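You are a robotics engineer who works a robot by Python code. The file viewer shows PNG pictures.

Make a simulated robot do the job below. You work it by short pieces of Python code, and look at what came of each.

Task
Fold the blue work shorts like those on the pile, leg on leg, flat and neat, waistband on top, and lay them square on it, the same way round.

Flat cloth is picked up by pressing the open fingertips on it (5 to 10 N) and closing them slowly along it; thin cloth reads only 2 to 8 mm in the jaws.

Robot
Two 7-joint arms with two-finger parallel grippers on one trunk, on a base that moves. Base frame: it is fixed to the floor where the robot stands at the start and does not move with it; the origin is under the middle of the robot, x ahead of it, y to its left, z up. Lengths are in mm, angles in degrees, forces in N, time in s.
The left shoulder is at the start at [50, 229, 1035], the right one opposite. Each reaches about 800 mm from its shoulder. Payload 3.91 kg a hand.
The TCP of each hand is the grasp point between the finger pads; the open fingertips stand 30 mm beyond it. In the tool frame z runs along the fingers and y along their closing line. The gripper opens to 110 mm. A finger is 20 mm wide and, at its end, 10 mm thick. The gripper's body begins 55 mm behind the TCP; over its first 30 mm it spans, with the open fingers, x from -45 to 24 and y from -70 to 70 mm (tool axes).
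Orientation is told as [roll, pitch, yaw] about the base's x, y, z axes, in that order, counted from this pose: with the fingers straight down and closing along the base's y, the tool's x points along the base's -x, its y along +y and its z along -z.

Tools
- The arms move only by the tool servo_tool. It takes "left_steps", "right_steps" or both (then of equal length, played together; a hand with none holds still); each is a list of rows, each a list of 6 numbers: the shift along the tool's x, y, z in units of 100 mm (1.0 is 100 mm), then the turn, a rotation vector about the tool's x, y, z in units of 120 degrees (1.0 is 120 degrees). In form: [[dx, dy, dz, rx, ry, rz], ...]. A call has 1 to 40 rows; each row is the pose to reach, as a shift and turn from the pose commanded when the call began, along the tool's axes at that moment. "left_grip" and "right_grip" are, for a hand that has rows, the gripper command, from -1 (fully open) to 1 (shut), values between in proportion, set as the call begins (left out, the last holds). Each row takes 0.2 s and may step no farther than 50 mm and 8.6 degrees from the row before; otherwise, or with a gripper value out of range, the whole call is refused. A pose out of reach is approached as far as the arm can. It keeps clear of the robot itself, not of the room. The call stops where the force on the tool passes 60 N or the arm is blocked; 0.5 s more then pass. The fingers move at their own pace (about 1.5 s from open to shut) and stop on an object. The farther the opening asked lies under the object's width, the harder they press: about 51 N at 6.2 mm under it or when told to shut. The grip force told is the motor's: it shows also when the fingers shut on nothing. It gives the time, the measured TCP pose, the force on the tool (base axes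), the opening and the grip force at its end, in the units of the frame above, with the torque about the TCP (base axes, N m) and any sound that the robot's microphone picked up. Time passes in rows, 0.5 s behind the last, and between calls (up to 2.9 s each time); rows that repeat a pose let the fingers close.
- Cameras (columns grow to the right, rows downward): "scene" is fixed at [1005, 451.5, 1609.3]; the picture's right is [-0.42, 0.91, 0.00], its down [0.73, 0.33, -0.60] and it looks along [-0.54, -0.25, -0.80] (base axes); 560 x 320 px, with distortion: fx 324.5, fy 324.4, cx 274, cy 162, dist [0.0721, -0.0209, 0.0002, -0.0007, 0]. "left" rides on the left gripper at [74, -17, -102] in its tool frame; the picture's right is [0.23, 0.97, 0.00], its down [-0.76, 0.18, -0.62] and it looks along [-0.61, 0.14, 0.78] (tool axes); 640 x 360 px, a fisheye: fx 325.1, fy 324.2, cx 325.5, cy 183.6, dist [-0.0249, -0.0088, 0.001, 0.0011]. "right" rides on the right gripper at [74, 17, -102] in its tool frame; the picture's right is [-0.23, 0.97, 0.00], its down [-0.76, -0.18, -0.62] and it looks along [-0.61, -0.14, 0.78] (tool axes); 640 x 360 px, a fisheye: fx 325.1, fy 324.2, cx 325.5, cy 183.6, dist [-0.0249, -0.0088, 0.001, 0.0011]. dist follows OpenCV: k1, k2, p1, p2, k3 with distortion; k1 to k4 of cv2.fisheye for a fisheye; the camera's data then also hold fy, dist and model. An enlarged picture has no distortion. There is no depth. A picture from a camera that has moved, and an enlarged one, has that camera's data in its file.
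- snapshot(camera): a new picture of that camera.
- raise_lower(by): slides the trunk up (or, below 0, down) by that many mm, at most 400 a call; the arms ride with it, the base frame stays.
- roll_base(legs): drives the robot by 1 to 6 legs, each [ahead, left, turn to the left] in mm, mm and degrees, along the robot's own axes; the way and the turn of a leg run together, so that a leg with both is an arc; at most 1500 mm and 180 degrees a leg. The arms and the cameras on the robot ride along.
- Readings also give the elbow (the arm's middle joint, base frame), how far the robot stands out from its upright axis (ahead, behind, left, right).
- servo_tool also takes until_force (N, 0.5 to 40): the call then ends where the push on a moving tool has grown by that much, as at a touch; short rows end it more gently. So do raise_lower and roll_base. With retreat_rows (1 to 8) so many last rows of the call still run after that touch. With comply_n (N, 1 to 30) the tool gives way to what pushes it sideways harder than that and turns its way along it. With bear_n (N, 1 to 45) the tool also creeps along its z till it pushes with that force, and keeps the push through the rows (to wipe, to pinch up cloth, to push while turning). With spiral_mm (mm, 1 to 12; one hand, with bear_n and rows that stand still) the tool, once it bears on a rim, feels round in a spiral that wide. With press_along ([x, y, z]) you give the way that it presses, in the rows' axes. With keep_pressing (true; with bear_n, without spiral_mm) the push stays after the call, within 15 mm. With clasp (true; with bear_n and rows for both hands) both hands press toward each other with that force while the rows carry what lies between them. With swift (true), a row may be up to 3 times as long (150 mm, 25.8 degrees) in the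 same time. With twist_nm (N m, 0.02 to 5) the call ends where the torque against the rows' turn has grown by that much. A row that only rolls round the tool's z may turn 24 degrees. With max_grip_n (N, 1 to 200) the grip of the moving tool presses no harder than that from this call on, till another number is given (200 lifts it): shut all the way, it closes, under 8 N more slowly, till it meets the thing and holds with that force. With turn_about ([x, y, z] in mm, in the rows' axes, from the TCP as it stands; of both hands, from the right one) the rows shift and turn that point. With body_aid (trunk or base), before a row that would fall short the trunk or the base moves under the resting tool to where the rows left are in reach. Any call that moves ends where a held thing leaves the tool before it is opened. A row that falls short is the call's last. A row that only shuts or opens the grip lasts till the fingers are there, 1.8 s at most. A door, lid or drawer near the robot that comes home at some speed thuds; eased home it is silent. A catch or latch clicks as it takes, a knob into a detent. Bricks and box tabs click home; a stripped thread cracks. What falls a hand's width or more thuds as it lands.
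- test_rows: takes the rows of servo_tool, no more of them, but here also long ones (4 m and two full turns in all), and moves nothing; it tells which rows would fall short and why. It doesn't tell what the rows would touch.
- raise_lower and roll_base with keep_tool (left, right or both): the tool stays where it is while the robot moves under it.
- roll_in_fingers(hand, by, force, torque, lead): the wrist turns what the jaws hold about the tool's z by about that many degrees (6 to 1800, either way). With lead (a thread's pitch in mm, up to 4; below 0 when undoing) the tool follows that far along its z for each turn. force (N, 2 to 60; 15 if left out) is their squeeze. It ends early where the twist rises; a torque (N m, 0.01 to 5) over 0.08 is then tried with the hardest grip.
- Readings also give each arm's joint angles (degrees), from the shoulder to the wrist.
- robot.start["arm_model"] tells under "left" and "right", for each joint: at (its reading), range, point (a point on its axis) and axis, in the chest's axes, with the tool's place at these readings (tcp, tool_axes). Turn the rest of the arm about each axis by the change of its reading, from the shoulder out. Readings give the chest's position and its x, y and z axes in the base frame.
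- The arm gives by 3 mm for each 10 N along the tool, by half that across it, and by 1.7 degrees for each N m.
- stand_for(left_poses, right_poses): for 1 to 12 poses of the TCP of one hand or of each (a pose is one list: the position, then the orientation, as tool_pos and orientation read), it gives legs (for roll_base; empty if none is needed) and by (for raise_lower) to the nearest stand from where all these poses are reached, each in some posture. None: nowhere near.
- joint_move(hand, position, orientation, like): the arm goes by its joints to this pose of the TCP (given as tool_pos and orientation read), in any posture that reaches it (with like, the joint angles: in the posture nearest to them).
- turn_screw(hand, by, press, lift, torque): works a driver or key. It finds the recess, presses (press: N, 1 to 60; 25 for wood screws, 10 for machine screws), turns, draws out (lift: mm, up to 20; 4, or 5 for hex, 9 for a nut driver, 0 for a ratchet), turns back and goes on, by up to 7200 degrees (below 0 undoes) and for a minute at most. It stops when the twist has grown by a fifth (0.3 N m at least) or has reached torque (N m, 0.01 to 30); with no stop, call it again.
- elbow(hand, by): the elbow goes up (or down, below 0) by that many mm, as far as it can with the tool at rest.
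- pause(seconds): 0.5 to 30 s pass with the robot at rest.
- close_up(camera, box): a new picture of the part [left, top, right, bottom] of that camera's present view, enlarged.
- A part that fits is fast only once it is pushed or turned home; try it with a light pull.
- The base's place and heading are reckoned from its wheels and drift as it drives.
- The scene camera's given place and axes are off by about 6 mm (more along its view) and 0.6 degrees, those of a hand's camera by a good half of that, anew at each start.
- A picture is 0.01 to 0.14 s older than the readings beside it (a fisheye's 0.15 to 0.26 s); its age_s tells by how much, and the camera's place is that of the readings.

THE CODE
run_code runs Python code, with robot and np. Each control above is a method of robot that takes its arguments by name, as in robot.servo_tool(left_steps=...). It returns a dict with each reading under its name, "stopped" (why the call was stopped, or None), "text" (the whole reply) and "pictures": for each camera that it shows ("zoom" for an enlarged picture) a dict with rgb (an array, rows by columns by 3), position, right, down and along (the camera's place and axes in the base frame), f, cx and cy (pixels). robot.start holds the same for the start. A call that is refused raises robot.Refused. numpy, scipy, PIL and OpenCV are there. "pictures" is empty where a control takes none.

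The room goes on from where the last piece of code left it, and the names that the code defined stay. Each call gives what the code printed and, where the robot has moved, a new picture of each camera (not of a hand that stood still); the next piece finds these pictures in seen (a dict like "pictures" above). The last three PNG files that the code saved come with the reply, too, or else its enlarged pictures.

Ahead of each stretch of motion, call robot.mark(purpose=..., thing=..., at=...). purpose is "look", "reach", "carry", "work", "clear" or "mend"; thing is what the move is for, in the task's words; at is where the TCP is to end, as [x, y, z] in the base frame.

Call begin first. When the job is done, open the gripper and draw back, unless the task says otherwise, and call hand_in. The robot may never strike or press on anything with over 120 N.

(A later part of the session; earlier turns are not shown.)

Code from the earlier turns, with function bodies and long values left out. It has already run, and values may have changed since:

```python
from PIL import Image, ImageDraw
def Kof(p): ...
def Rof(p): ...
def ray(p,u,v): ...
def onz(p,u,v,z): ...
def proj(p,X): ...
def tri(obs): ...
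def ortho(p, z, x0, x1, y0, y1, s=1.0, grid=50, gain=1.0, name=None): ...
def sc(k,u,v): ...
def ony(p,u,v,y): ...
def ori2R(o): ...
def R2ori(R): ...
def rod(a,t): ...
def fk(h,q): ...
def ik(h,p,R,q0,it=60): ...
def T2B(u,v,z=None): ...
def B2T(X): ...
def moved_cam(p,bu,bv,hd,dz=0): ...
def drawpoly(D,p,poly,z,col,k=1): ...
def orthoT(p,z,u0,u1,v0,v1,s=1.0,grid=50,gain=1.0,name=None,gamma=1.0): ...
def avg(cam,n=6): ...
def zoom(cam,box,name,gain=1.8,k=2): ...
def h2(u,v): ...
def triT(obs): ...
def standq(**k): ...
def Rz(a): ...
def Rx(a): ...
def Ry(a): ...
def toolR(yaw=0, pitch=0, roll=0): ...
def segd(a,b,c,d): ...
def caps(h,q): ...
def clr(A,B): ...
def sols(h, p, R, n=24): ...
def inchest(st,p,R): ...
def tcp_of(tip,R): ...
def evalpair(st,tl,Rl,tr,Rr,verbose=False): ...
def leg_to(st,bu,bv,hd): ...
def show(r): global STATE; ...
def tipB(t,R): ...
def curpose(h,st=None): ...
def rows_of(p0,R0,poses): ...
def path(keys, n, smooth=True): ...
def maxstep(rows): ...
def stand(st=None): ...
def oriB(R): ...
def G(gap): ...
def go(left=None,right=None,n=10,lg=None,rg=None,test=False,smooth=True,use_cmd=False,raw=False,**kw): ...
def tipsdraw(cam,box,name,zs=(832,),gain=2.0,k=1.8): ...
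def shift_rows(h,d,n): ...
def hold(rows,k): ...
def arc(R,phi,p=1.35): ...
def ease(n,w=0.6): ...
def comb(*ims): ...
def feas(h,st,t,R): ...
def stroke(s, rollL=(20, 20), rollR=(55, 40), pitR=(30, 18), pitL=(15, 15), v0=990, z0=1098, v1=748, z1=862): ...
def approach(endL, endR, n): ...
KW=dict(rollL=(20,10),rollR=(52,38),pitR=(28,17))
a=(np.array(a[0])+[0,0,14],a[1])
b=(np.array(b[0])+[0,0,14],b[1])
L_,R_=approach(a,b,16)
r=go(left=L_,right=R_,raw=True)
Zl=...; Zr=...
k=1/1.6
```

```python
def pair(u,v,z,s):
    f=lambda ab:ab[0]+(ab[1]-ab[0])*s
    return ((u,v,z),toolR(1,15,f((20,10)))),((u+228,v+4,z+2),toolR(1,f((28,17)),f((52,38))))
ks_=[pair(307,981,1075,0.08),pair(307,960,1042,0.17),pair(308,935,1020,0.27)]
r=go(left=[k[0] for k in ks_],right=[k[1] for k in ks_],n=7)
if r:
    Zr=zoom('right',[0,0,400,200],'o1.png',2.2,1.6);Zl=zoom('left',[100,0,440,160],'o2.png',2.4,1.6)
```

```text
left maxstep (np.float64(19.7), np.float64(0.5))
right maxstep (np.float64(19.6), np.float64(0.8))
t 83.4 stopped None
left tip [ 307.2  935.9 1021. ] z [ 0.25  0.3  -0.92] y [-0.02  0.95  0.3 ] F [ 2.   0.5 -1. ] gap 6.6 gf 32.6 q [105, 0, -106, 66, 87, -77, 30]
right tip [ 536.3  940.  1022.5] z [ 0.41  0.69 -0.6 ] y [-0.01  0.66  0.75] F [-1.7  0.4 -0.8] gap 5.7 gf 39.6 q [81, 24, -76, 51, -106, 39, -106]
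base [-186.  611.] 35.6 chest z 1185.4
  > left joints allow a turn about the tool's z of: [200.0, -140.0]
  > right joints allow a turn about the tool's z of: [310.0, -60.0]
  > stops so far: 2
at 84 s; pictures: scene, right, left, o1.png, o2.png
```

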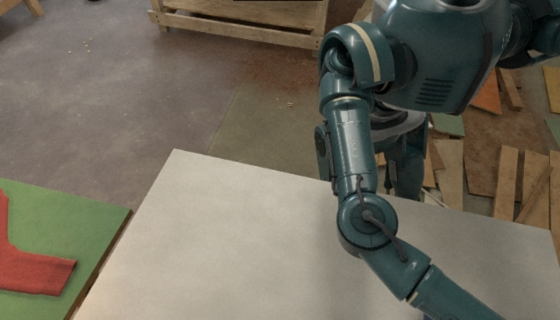

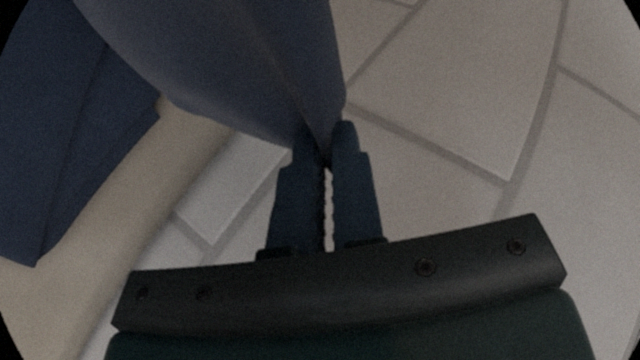

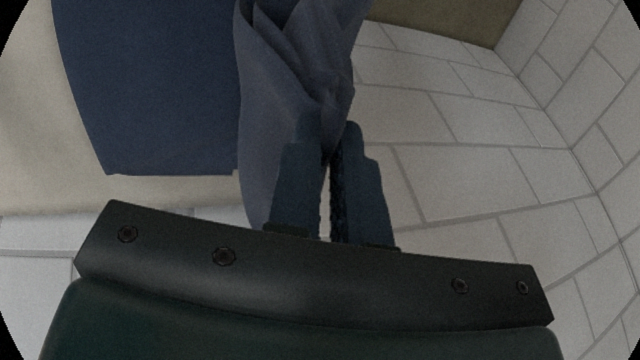

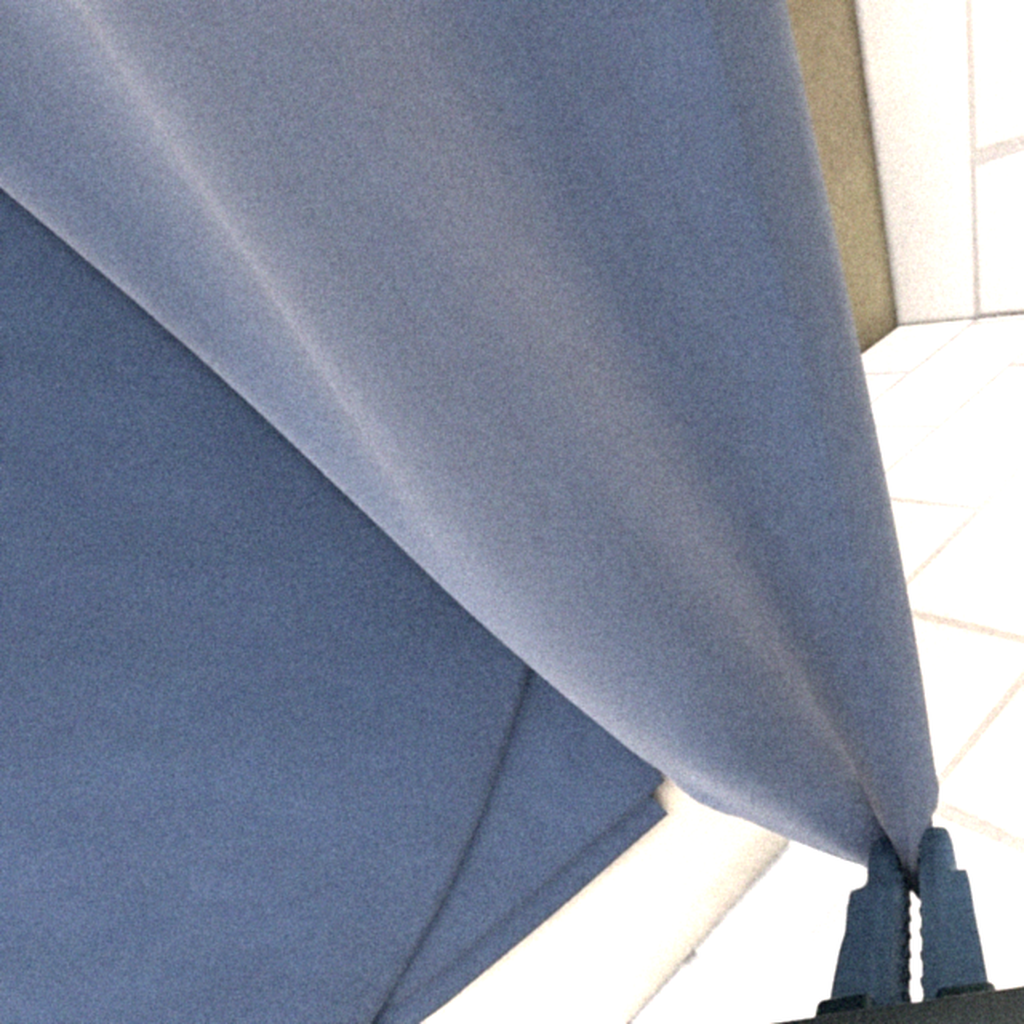

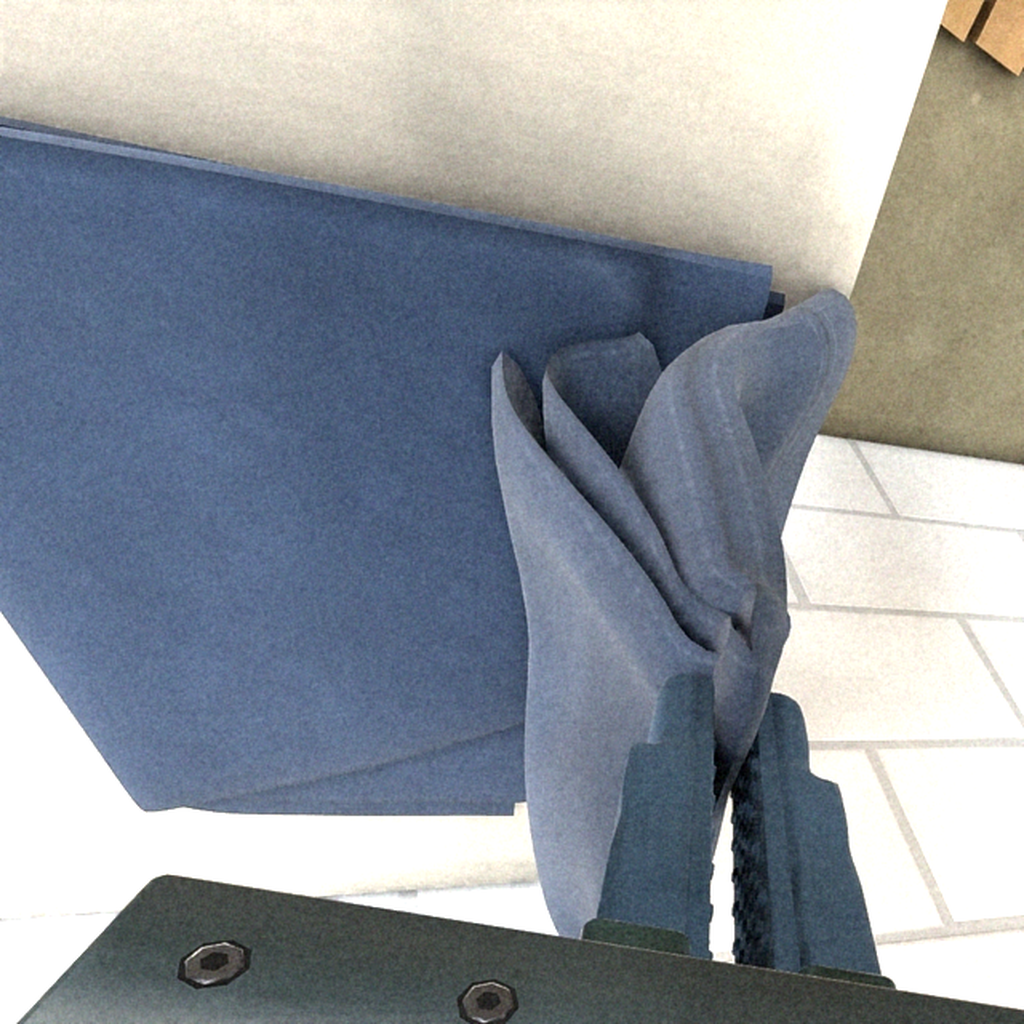

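```python
k=1/1.6
for z in (843,850,860):print(z,'outer leg corner',B2T(onz(Zl,500*k,353*k,z))[:2].round(),'inner leg',B2T(onz(Zl,640*k,335*k,z))[:2].round(),'waist',B2T(onz(Zl,845*k,295*k,z))[:2].round(),'far corner',B2T(onz(Zr,700*k,800*k,z))[:2].round(),B2T(onz(Zr,525*k,668*k,z))[:2].round(),B2T(onz(Zr,0*k,188*k,z))[:2].round())
print('pile corner',B2T(onz(Zl,770*k,266*k,845)).round())
Zl3=zoom('left',[200,0,330,50],'o1.png',2.6,1.8)
Zr3=zoom('right',[40,0,240,130],'o2.png',2.6,1.8)
```

```text
843 outer leg corner [315. 902.] inner leg [302. 949.] waist [ 278. 1019.] far corner [598. 930.] [497. 915.] [391. 912.]
850 outer leg corner [312. 902.] inner leg [299. 947.] waist [ 277. 1015.] far corner [592. 929.] [494. 914.] [391. 912.]
860 outer leg corner [308. 901.] inner leg [296. 945.] waist [ 274. 1010.] far corner [585. 927.] [491. 913.] [392. 910.]
pile corner [275. 988. 845.]
at 84 s; pictures: o1.png, o2.png
```

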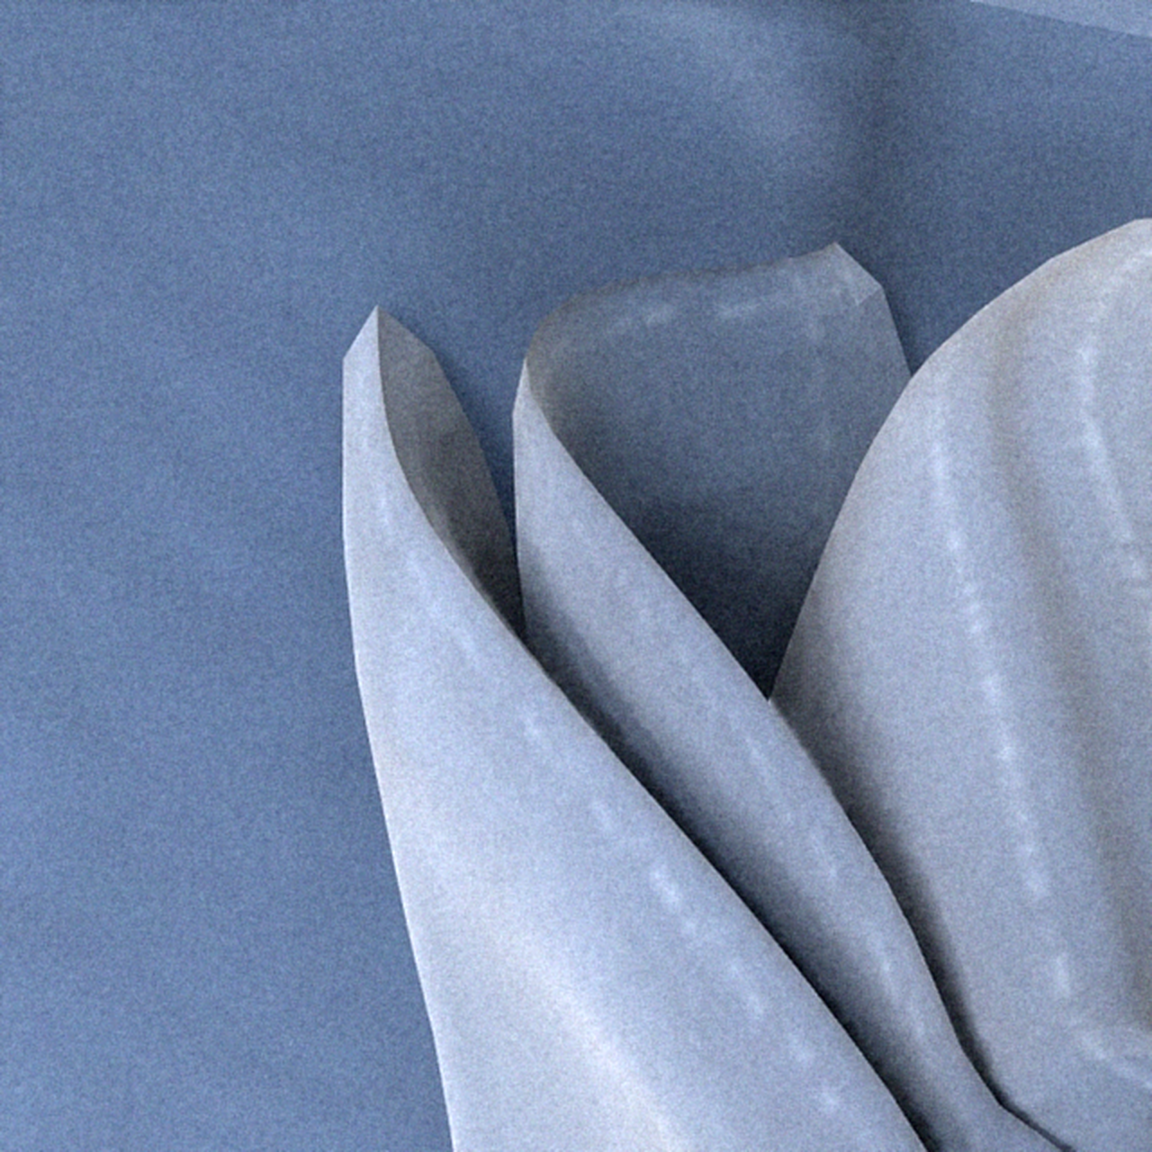

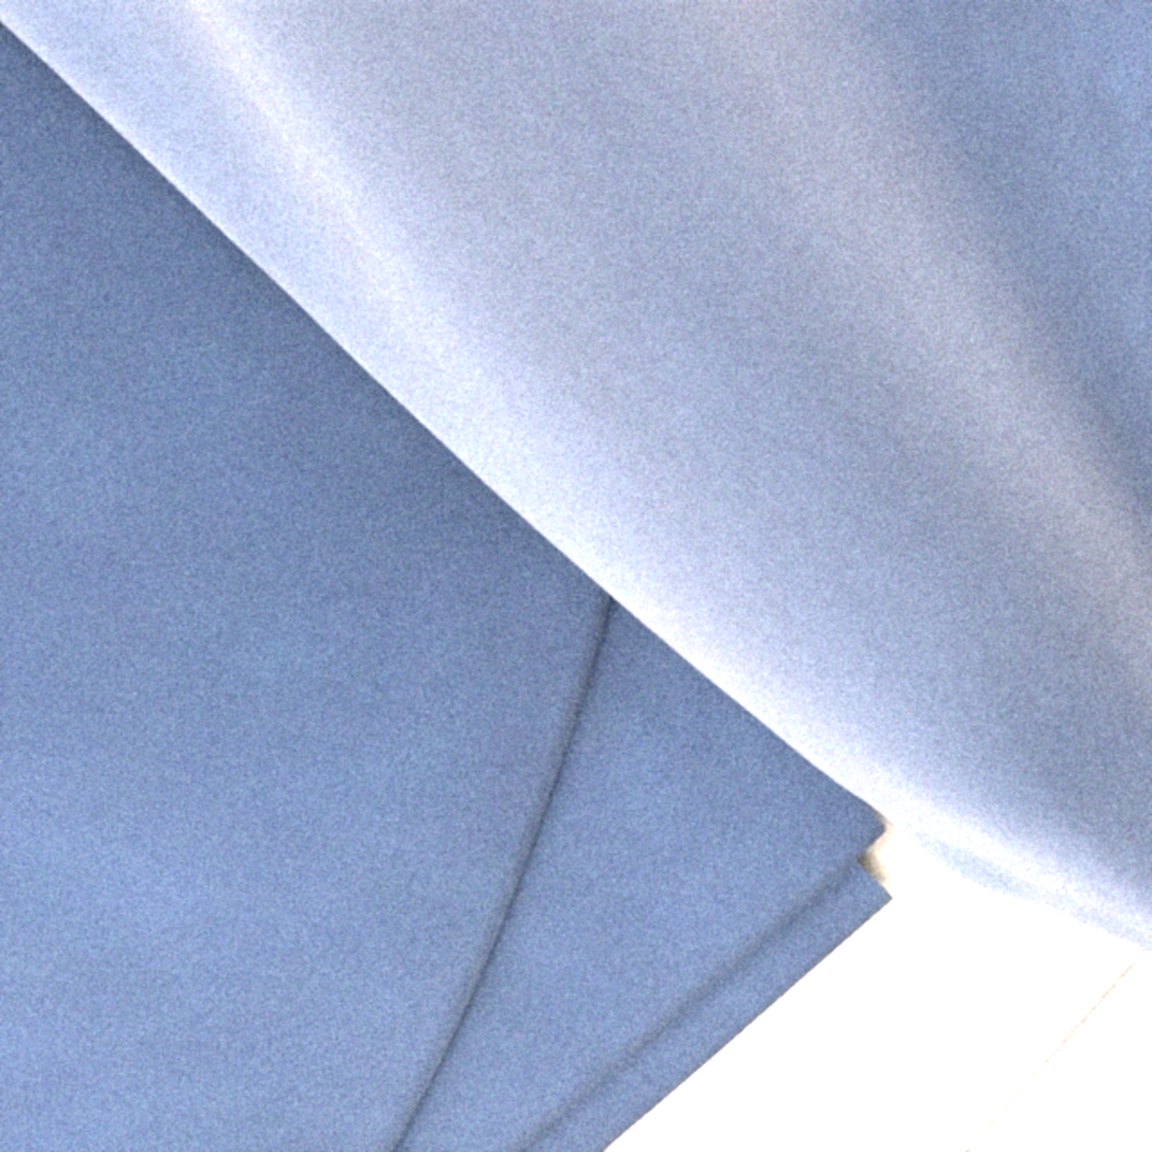

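```python
ks_=[pair(308,905,1006,0.37),pair(311,850,967,0.58),pair(313,800,922,0.78),pair(315,768,888,0.91)]
r=go(left=[k[0] for k in ks_],right=[k[1] for k in ks_],n=12)
if r:
    Zr=zoom('right',[60,0,560,220],'o1.png',2.2,1.6);Zl=zoom('left',[150,0,600,220],'o2.png',2.4,1.6)
```

```text
left maxstep (np.float64(22.1), np.float64(0.7))
right maxstep (np.float64(21.9), np.float64(1.2))
t 86.7 stopped None
left tip [315.1 767.3 888.3] z [ 0.26  0.18 -0.95] y [-0.01  0.98  0.19] F [ 1.   0.3 -0.9] gap 6.6 gf 32.6 q [91, -19, -111, 58, 83, -69, 46]
right tip [543.6 770.5 890.8] z [ 0.3   0.6  -0.74] y [-0.01  0.78  0.63] F [-0.9  1.1 -0.3] gap 5.5 gf 38.8 q [68, 45, -75, 64, -93, 40, -126]
base [-186.  611.] 35.6 chest z 1186.4
  > left joints allow a turn about the tool's z of: [210.0, -130.0]
  > right joints allow a turn about the tool's z of: [300.0, -40.0]
  > stops so far: 2
at 87 s; pictures: scene, right, left, o1.png, o2.png
```

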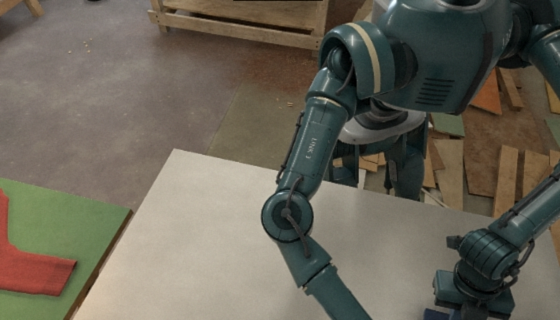

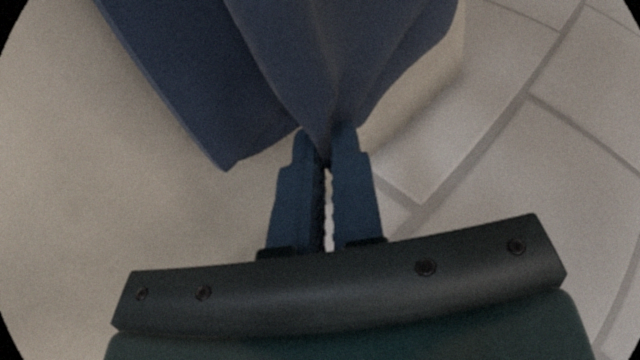

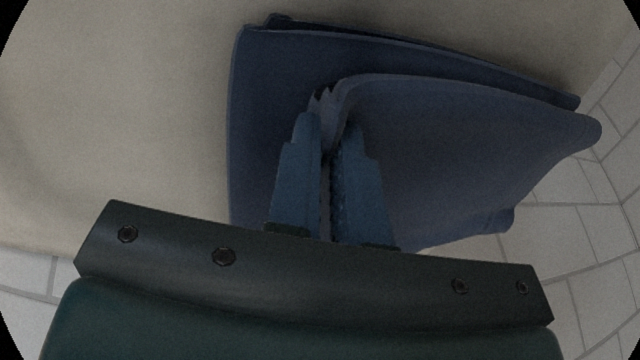

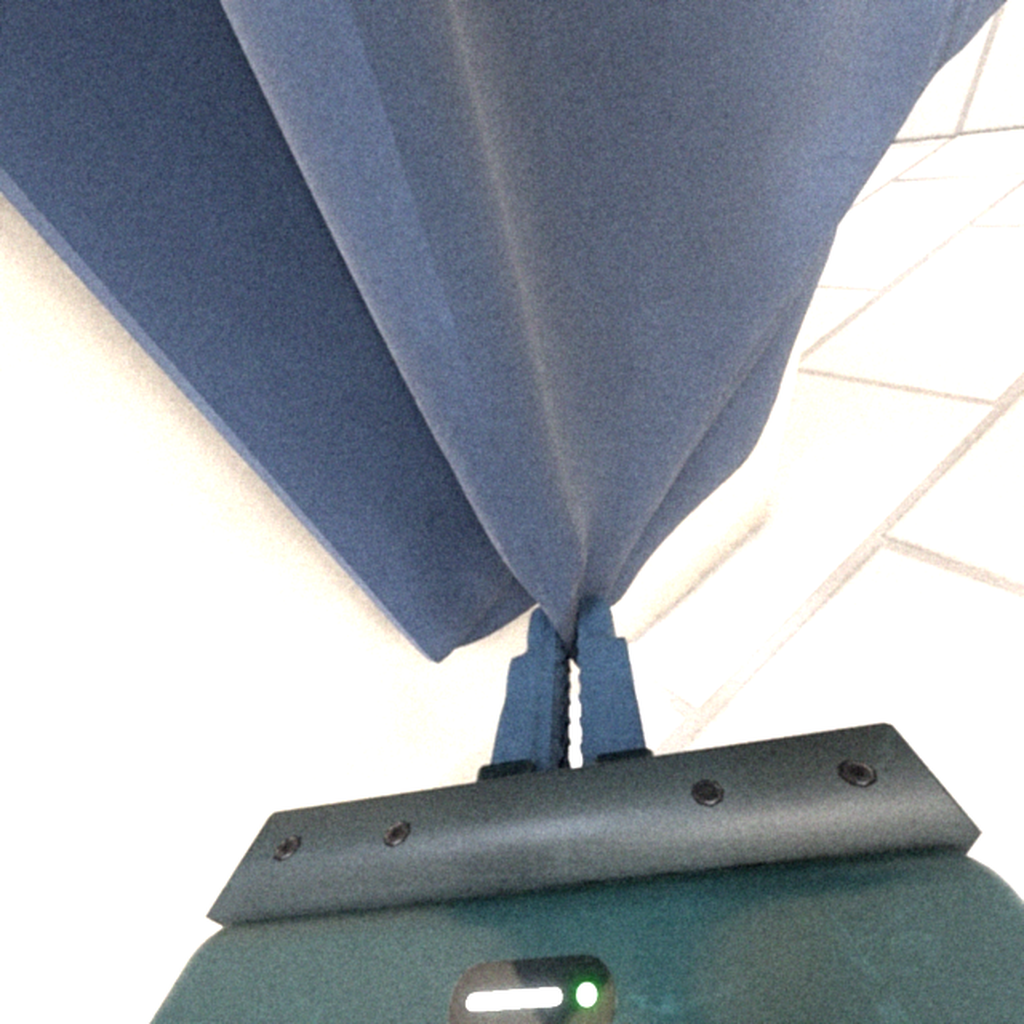

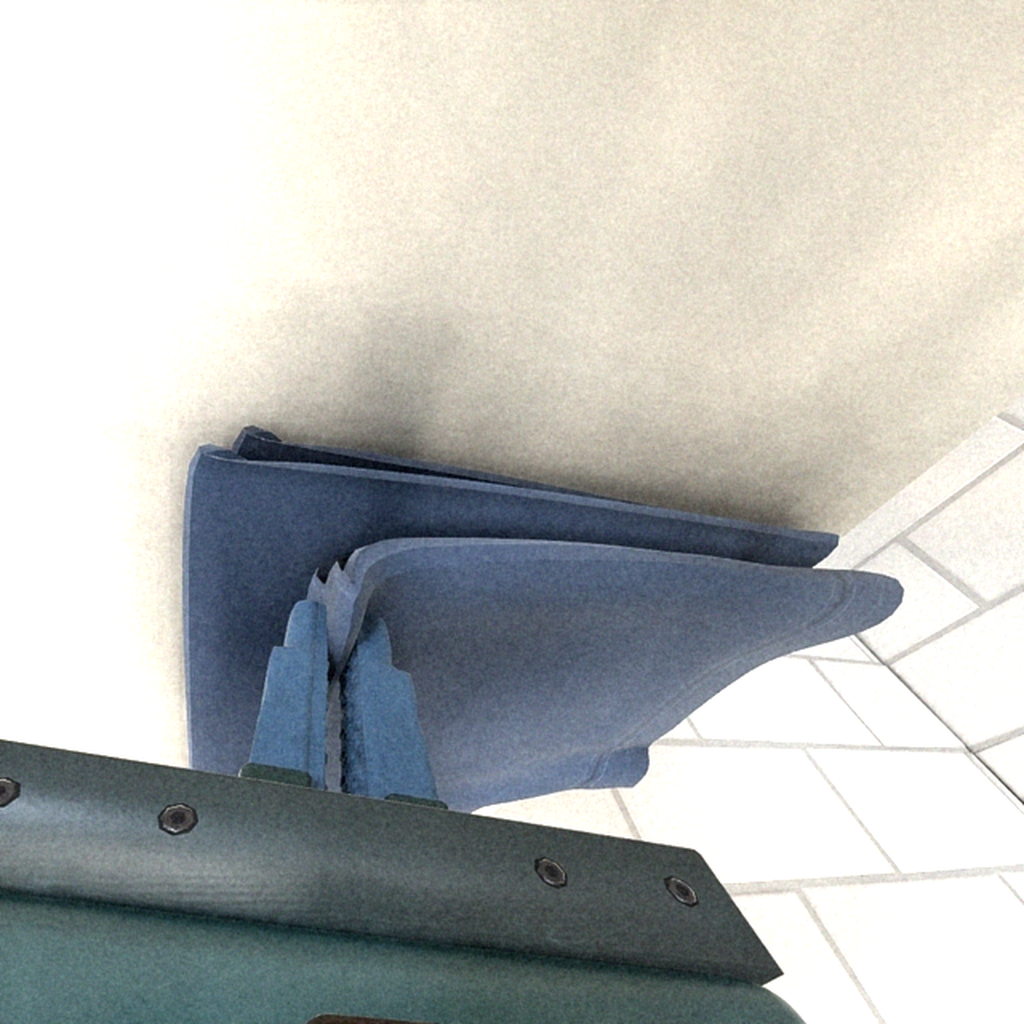

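```python
k=1/1.6
print('pile',[B2T(onz(Zl,x*k,y*k,844))[:2].round() for x,y in((195,460),(400,478),(600,502),(837,540))],'fold edge',B2T(onz(Zl,188*k,700*k,842))[:2].round())
for z in (856,864,872,880):print(z,[B2T(onz(Zl,x*k,y*k,z))[:2].round() for x,y in((320,572),(400,540),(600,545),(830,570),(902,590),(648,760))])
print('pile far fold corner',B2T(onz(Zr,438*k,660*k,843)).round(),B2T(onz(Zr,0*k,195*k,840)).round(),'ours',[B2T(onz(Zr,x*k,y*k,848)).round() for x,y in((752,455),(660,545))])
z=zoom('scene',[390,230,540,320],'o1.png',1.9,2.4)
Zl3=zoom('left',[230,0,420,160],'o2.png',2.6,1.8)
```

```text
pile [array([290., 723.]), array([284., 788.]), array([280., 867.]), array([278., 991.])] fold edge [419. 720.]
856 [array([317., 767.]), array([300., 791.]), array([290., 868.]), array([286., 985.]), array([ 290., 1040.]), array([ 453., 1047.])]
864 [array([311., 764.]), array([294., 788.]), array([285., 860.]), array([281., 970.]), array([ 285., 1022.]), array([ 439., 1028.])]
872 [array([304., 762.]), array([289., 784.]), array([281., 852.]), array([277., 955.]), array([ 280., 1004.]), array([ 425., 1009.])]
880 [array([298., 760.]), array([284., 780.]), array([276., 844.]), array([272., 940.]), array([275., 985.]), array([410., 991.])]
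pile far fold corner [567. 727. 843.] [428. 720. 840.] ours [array([593., 951., 848.]), array([601., 866., 848.])]
at 87 s; pictures: o1.png, o2.png
```

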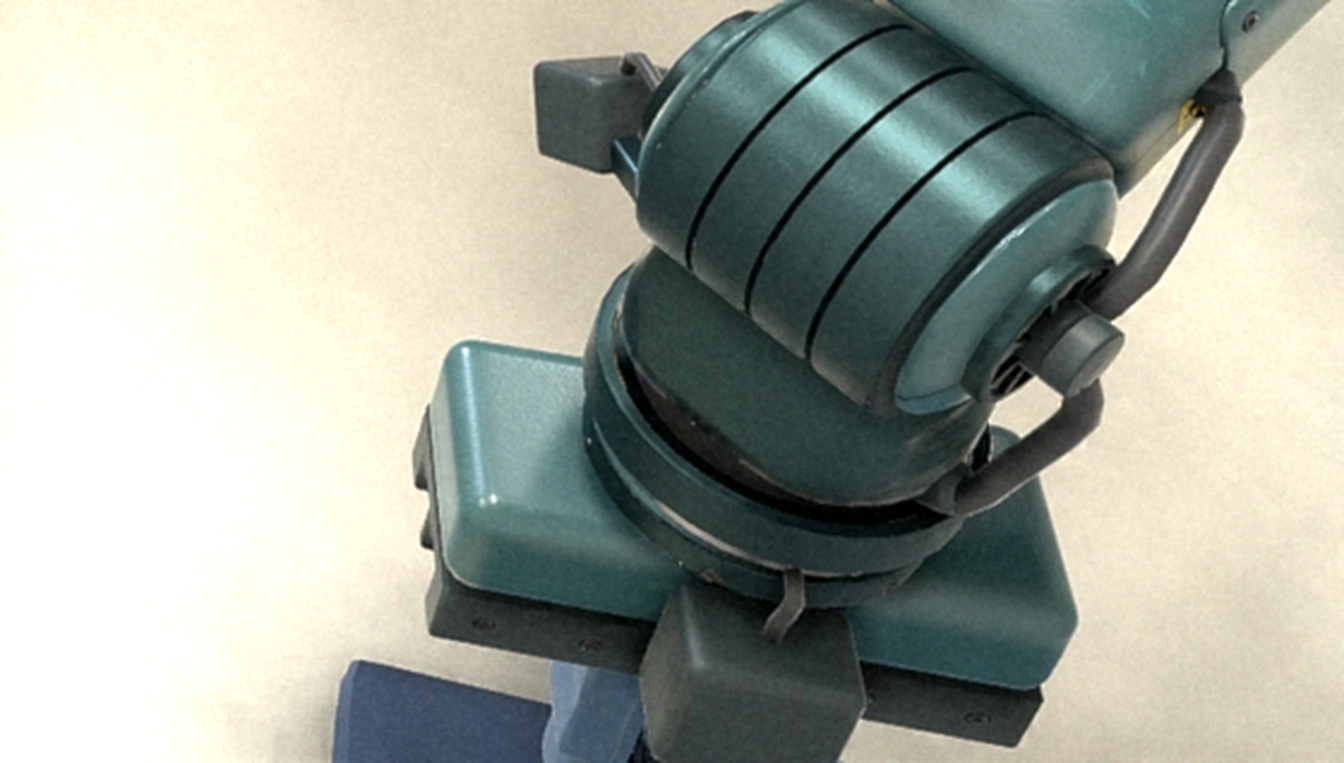

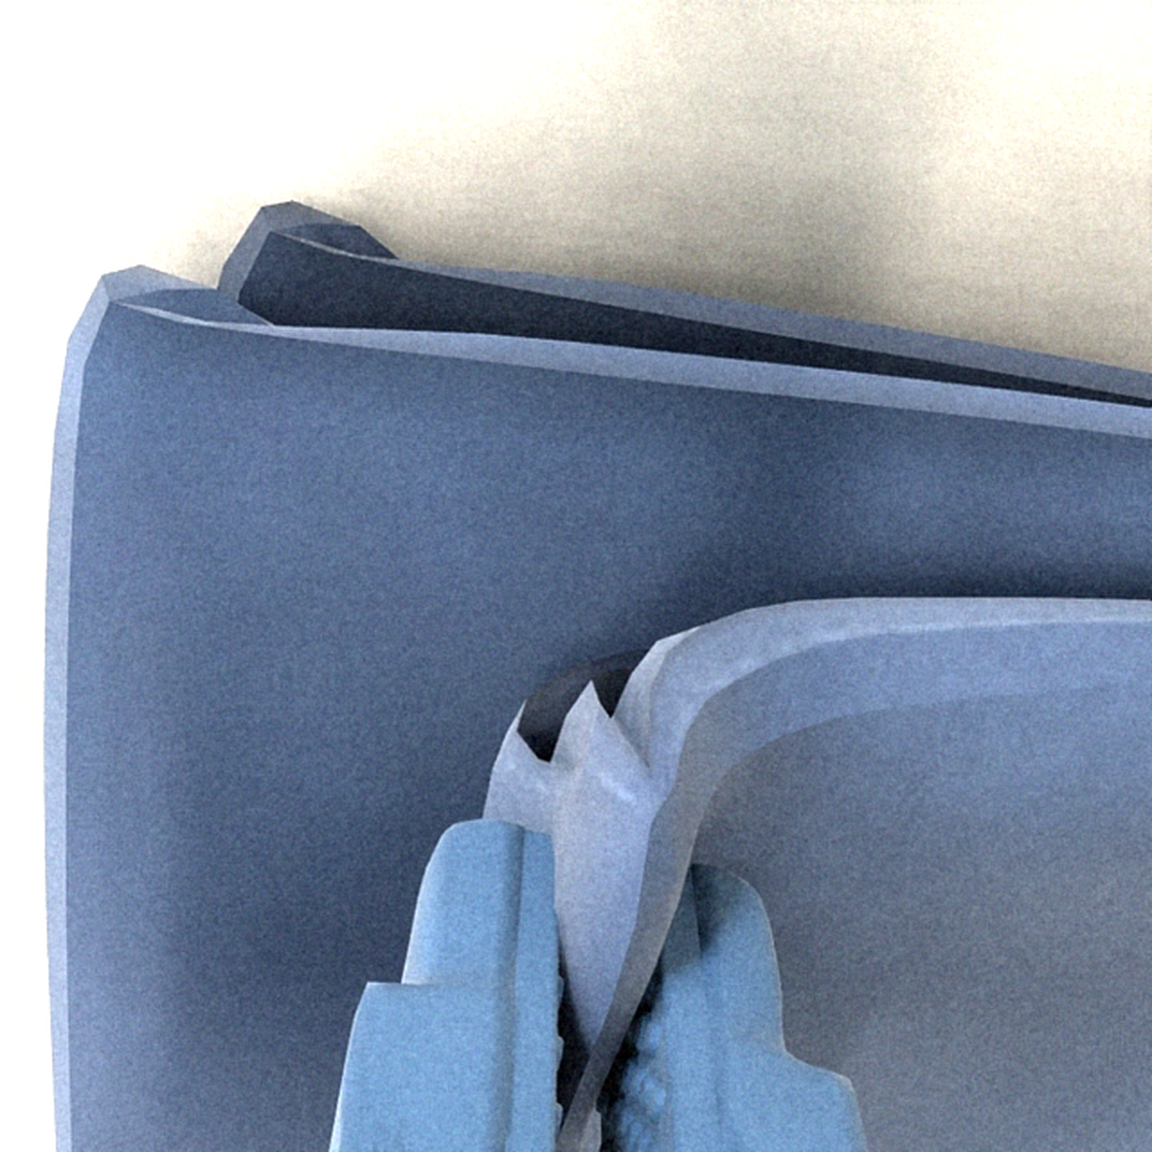

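```python
ks_=[pair(312,752,874,0.96),pair(310,743,863,1.0)]
r=go(left=[k[0] for k in ks_],right=[k[1] for k in ks_],n=5)
if r:
    Zr=zoom('right',[60,0,560,220],'o1.png',2.2,1.6);Zl=zoom('left',[200,0,640,240],'o2.png',2.4,1.6)
```

```text
left maxstep (np.float64(8.7), np.float64(0.2))
right maxstep (np.float64(8.7), np.float64(0.4))
t 88.4 stopped None
left tip [310.6 744.8 866.1] z [ 0.26  0.18 -0.95] y [-0.02  0.98  0.18] F [1.6 3.5 6.2] gap 7.0 gf 34.5 q [88, -22, -112, 57, 81, -68, 48]
right tip [537.8 749.  868.7] z [ 0.29  0.6  -0.75] y [-0.01  0.78  0.62] F [0.1 2.3 4. ] gap 5.7 gf 39.4 q [64, 47, -75, 65, -91, 39, -130]
base [-186.  611.] 35.6 chest z 1186.4
  > left joints allow a turn about the tool's z of: [220.0, -120.0]
  > right joints allow a turn about the tool's z of: [300.0, -40.0]
  > stops so far: 2
at 88 s; pictures: scene, right, left, o1.png, o2.png
```

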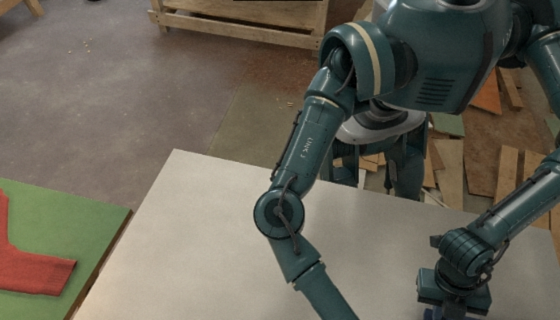

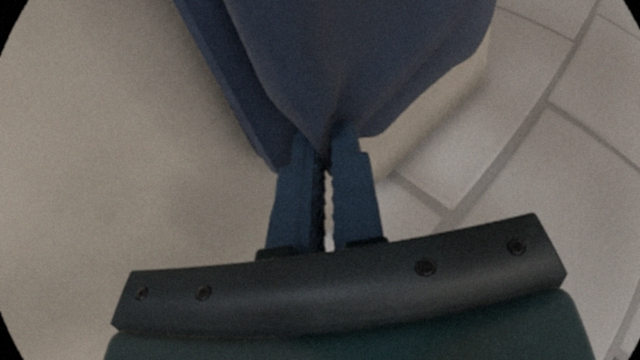

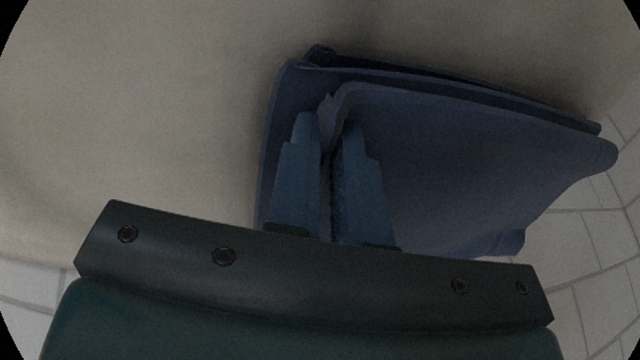

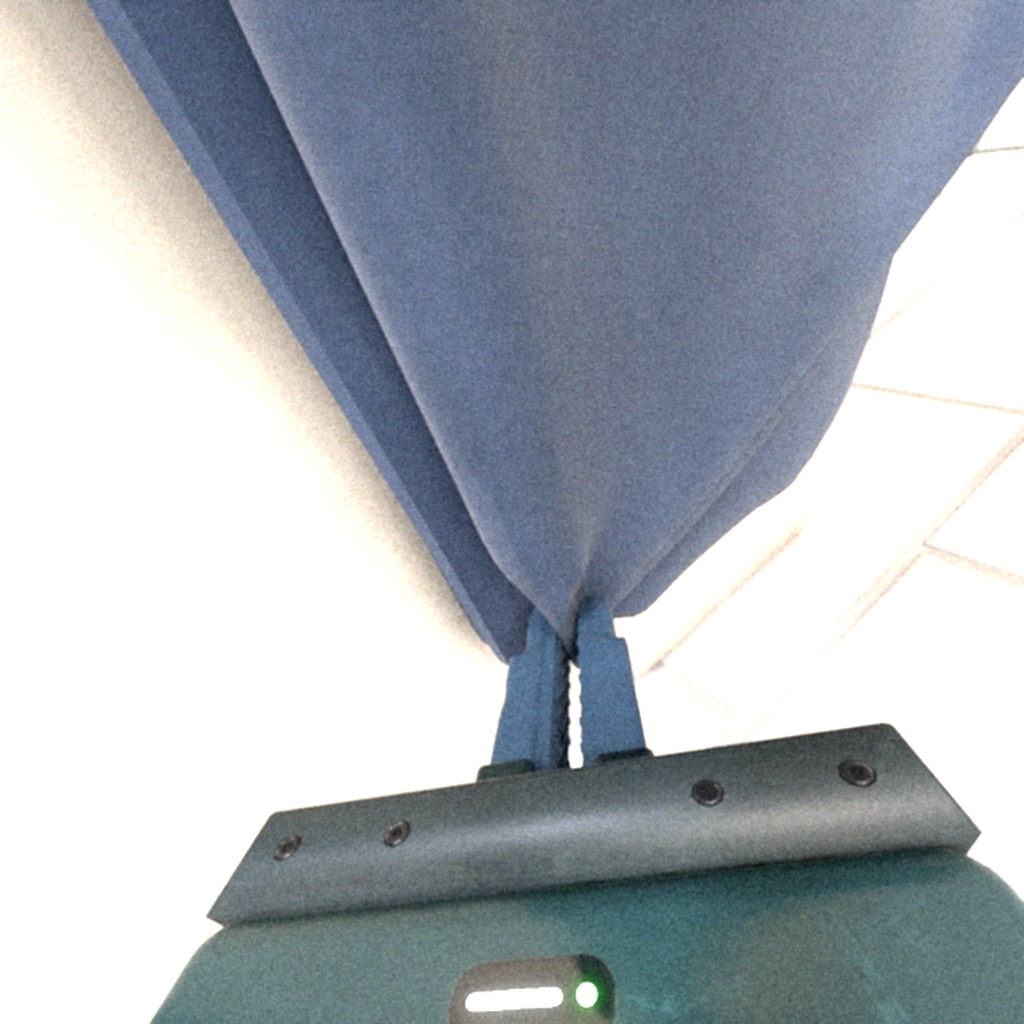

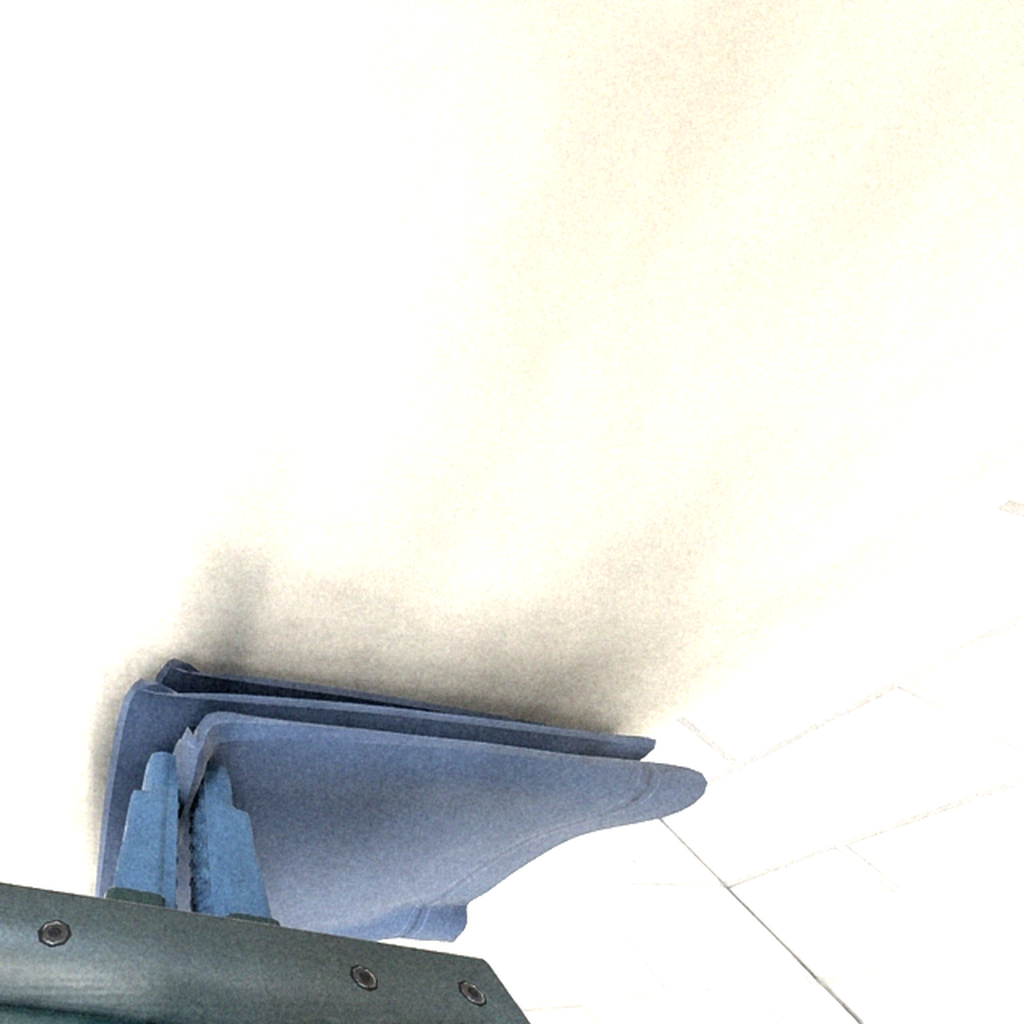

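```python
pl,Rl=curpose('left');pr,Rr=curpose('right')
robot.mark(purpose='clear',thing='folded blue work shorts on the pile',at=tipB((250,760,1050),toolR(1,15,0)).tolist())
r=go(left=[(pl+[0,0,11],toolR(1,15,6))],right=[(pr+[0,-2,15],toolR(1,17,34))],n=4,lg=50,rg=45)
if r:
    Zr=zoom('right',[100,0,540,220],'o1.png',2.2,1.6);Zl=zoom('left',[230,30,450,220],'o2.png',2.6,1.6)
```

```text
left maxstep (np.float64(3.5), np.float64(1.3))
right maxstep (np.float64(4.9), np.float64(1.3))
t 89.5 stopped None
left tip [309.8 742.8 874.1] z [ 0.25  0.1  -0.96] y [-0.02  0.99  0.1 ] F [ 0.1 -0.1 -0.3] gap 49.7 gf 0.2 q [88, -19, -109, 59, 83, -67, 47]
right tip [538.1 745.5 880.2] z [ 0.28  0.54 -0.8 ] y [-0.02  0.83  0.56] F [-0.2  0.5 -0.2] gap 44.7 gf 0.2 q [68, 47, -77, 65, -94, 45, -127]
base [-186.  611.] 35.6 chest z 1186.3
  > left joints allow a turn about the tool's z of: [210.0, -130.0]
  > right joints allow a turn about the tool's z of: [300.0, -40.0]
  > stops so far: 2
at 90 s; pictures: scene, right, left, o1.png, o2.png
```

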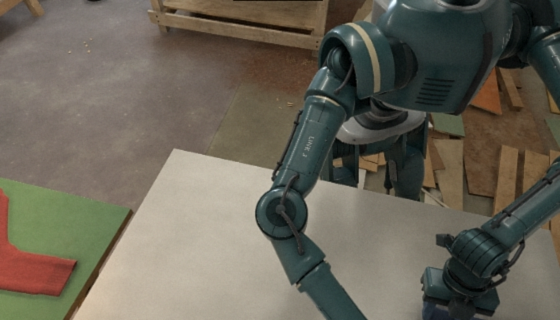

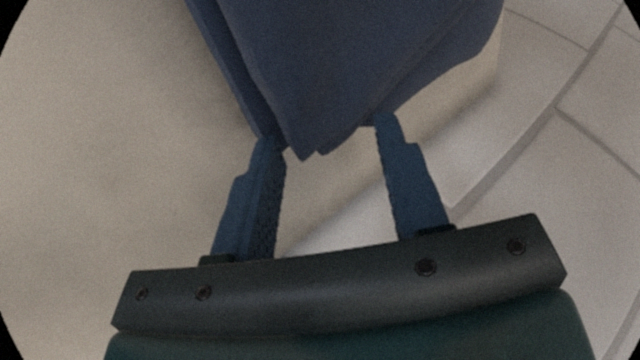

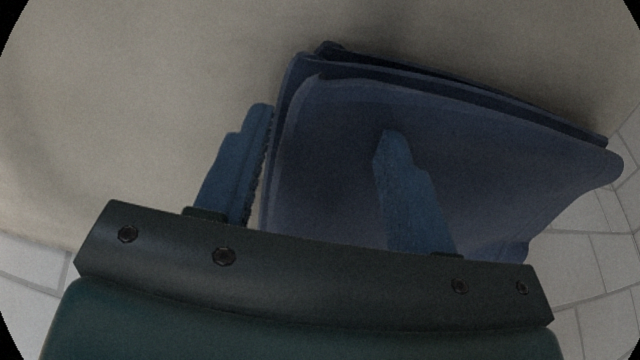

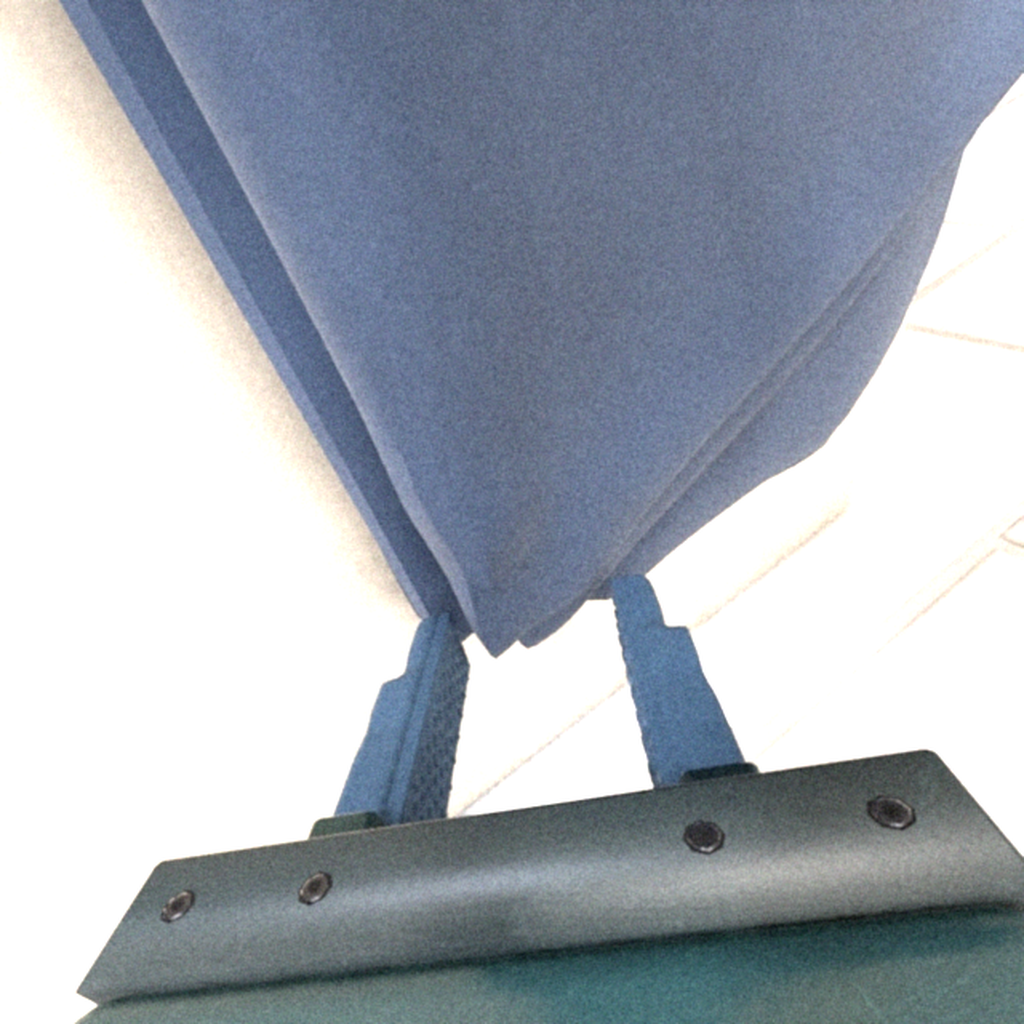

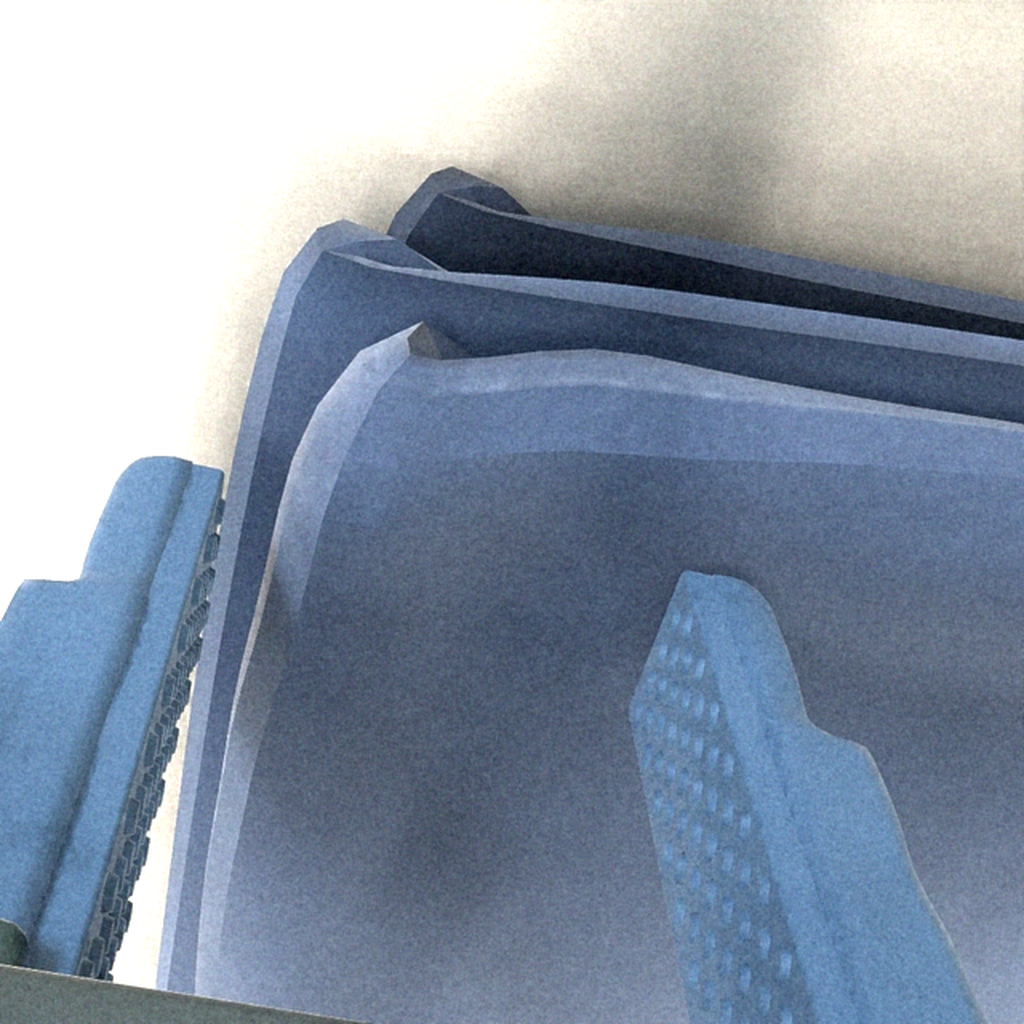

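```python
pl,Rl=curpose('left');pr,Rr=curpose('right')
r=go(left=[(pl+[-4,-1,35],toolR(1,14,4)),((285,800,1040),toolR(0,6,0)),((265,850,1120),toolR(0,0,0))],right=[(pr+[-6,-22,32],toolR(1,16,30)),((440,670,1020),toolR(15,8,15)),((350,630,1090),toolR(30,0,5))],n=13,lg=110,rg=110)
if r:
    Zr=zoom('right',[250,20,580,260],'o1.png',2.0,1.8);Zl=zoom('left',[170,0,470,240],'o2.png',2.0,1.8)
    a=orthoT(Zl,862,230,650,680,1060,2.2,50,2);b=orthoT(Zr,862,230,650,680,1060,2.2,50,2)
    o=Image.new('RGB',(1672,924));o.paste(a,(0,0));o.paste(b,(836,0));o.save('o3.png')
```

```text
left maxstep (np.float64(27.9), np.float64(1.6))
right maxstep (np.float64(30.7), np.float64(4.8))
t 92.9 stopped None
left tip [ 265.2  850.9 1119.7] z [ 0.01 -0.01 -1.  ] y [ 0.    1.   -0.01] F [0.3 0.  0.1] gap 109.6 gf 0.1 q [109, -5, -91, 53, 107, -99, 24]
right tip [ 350.1  629.7 1090.6] z [-0.04  0.07 -1.  ] y [-0.5   0.86  0.08] F [-0.1  0.6  0.1] gap 109.8 gf 0.0 q [95, 60, -74, 100, -80, 106, -132]
base [-186.  611.] 35.6 chest z 1185.2
  > left joints allow a turn about the tool's z of: [190.0, -150.0]
  > right joints allow a turn about the tool's z of: [300.0, -40.0]
  > stops so far: 2
at 93 s; pictures: scene, right, left, o1.png, o2.png, o3.png
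```

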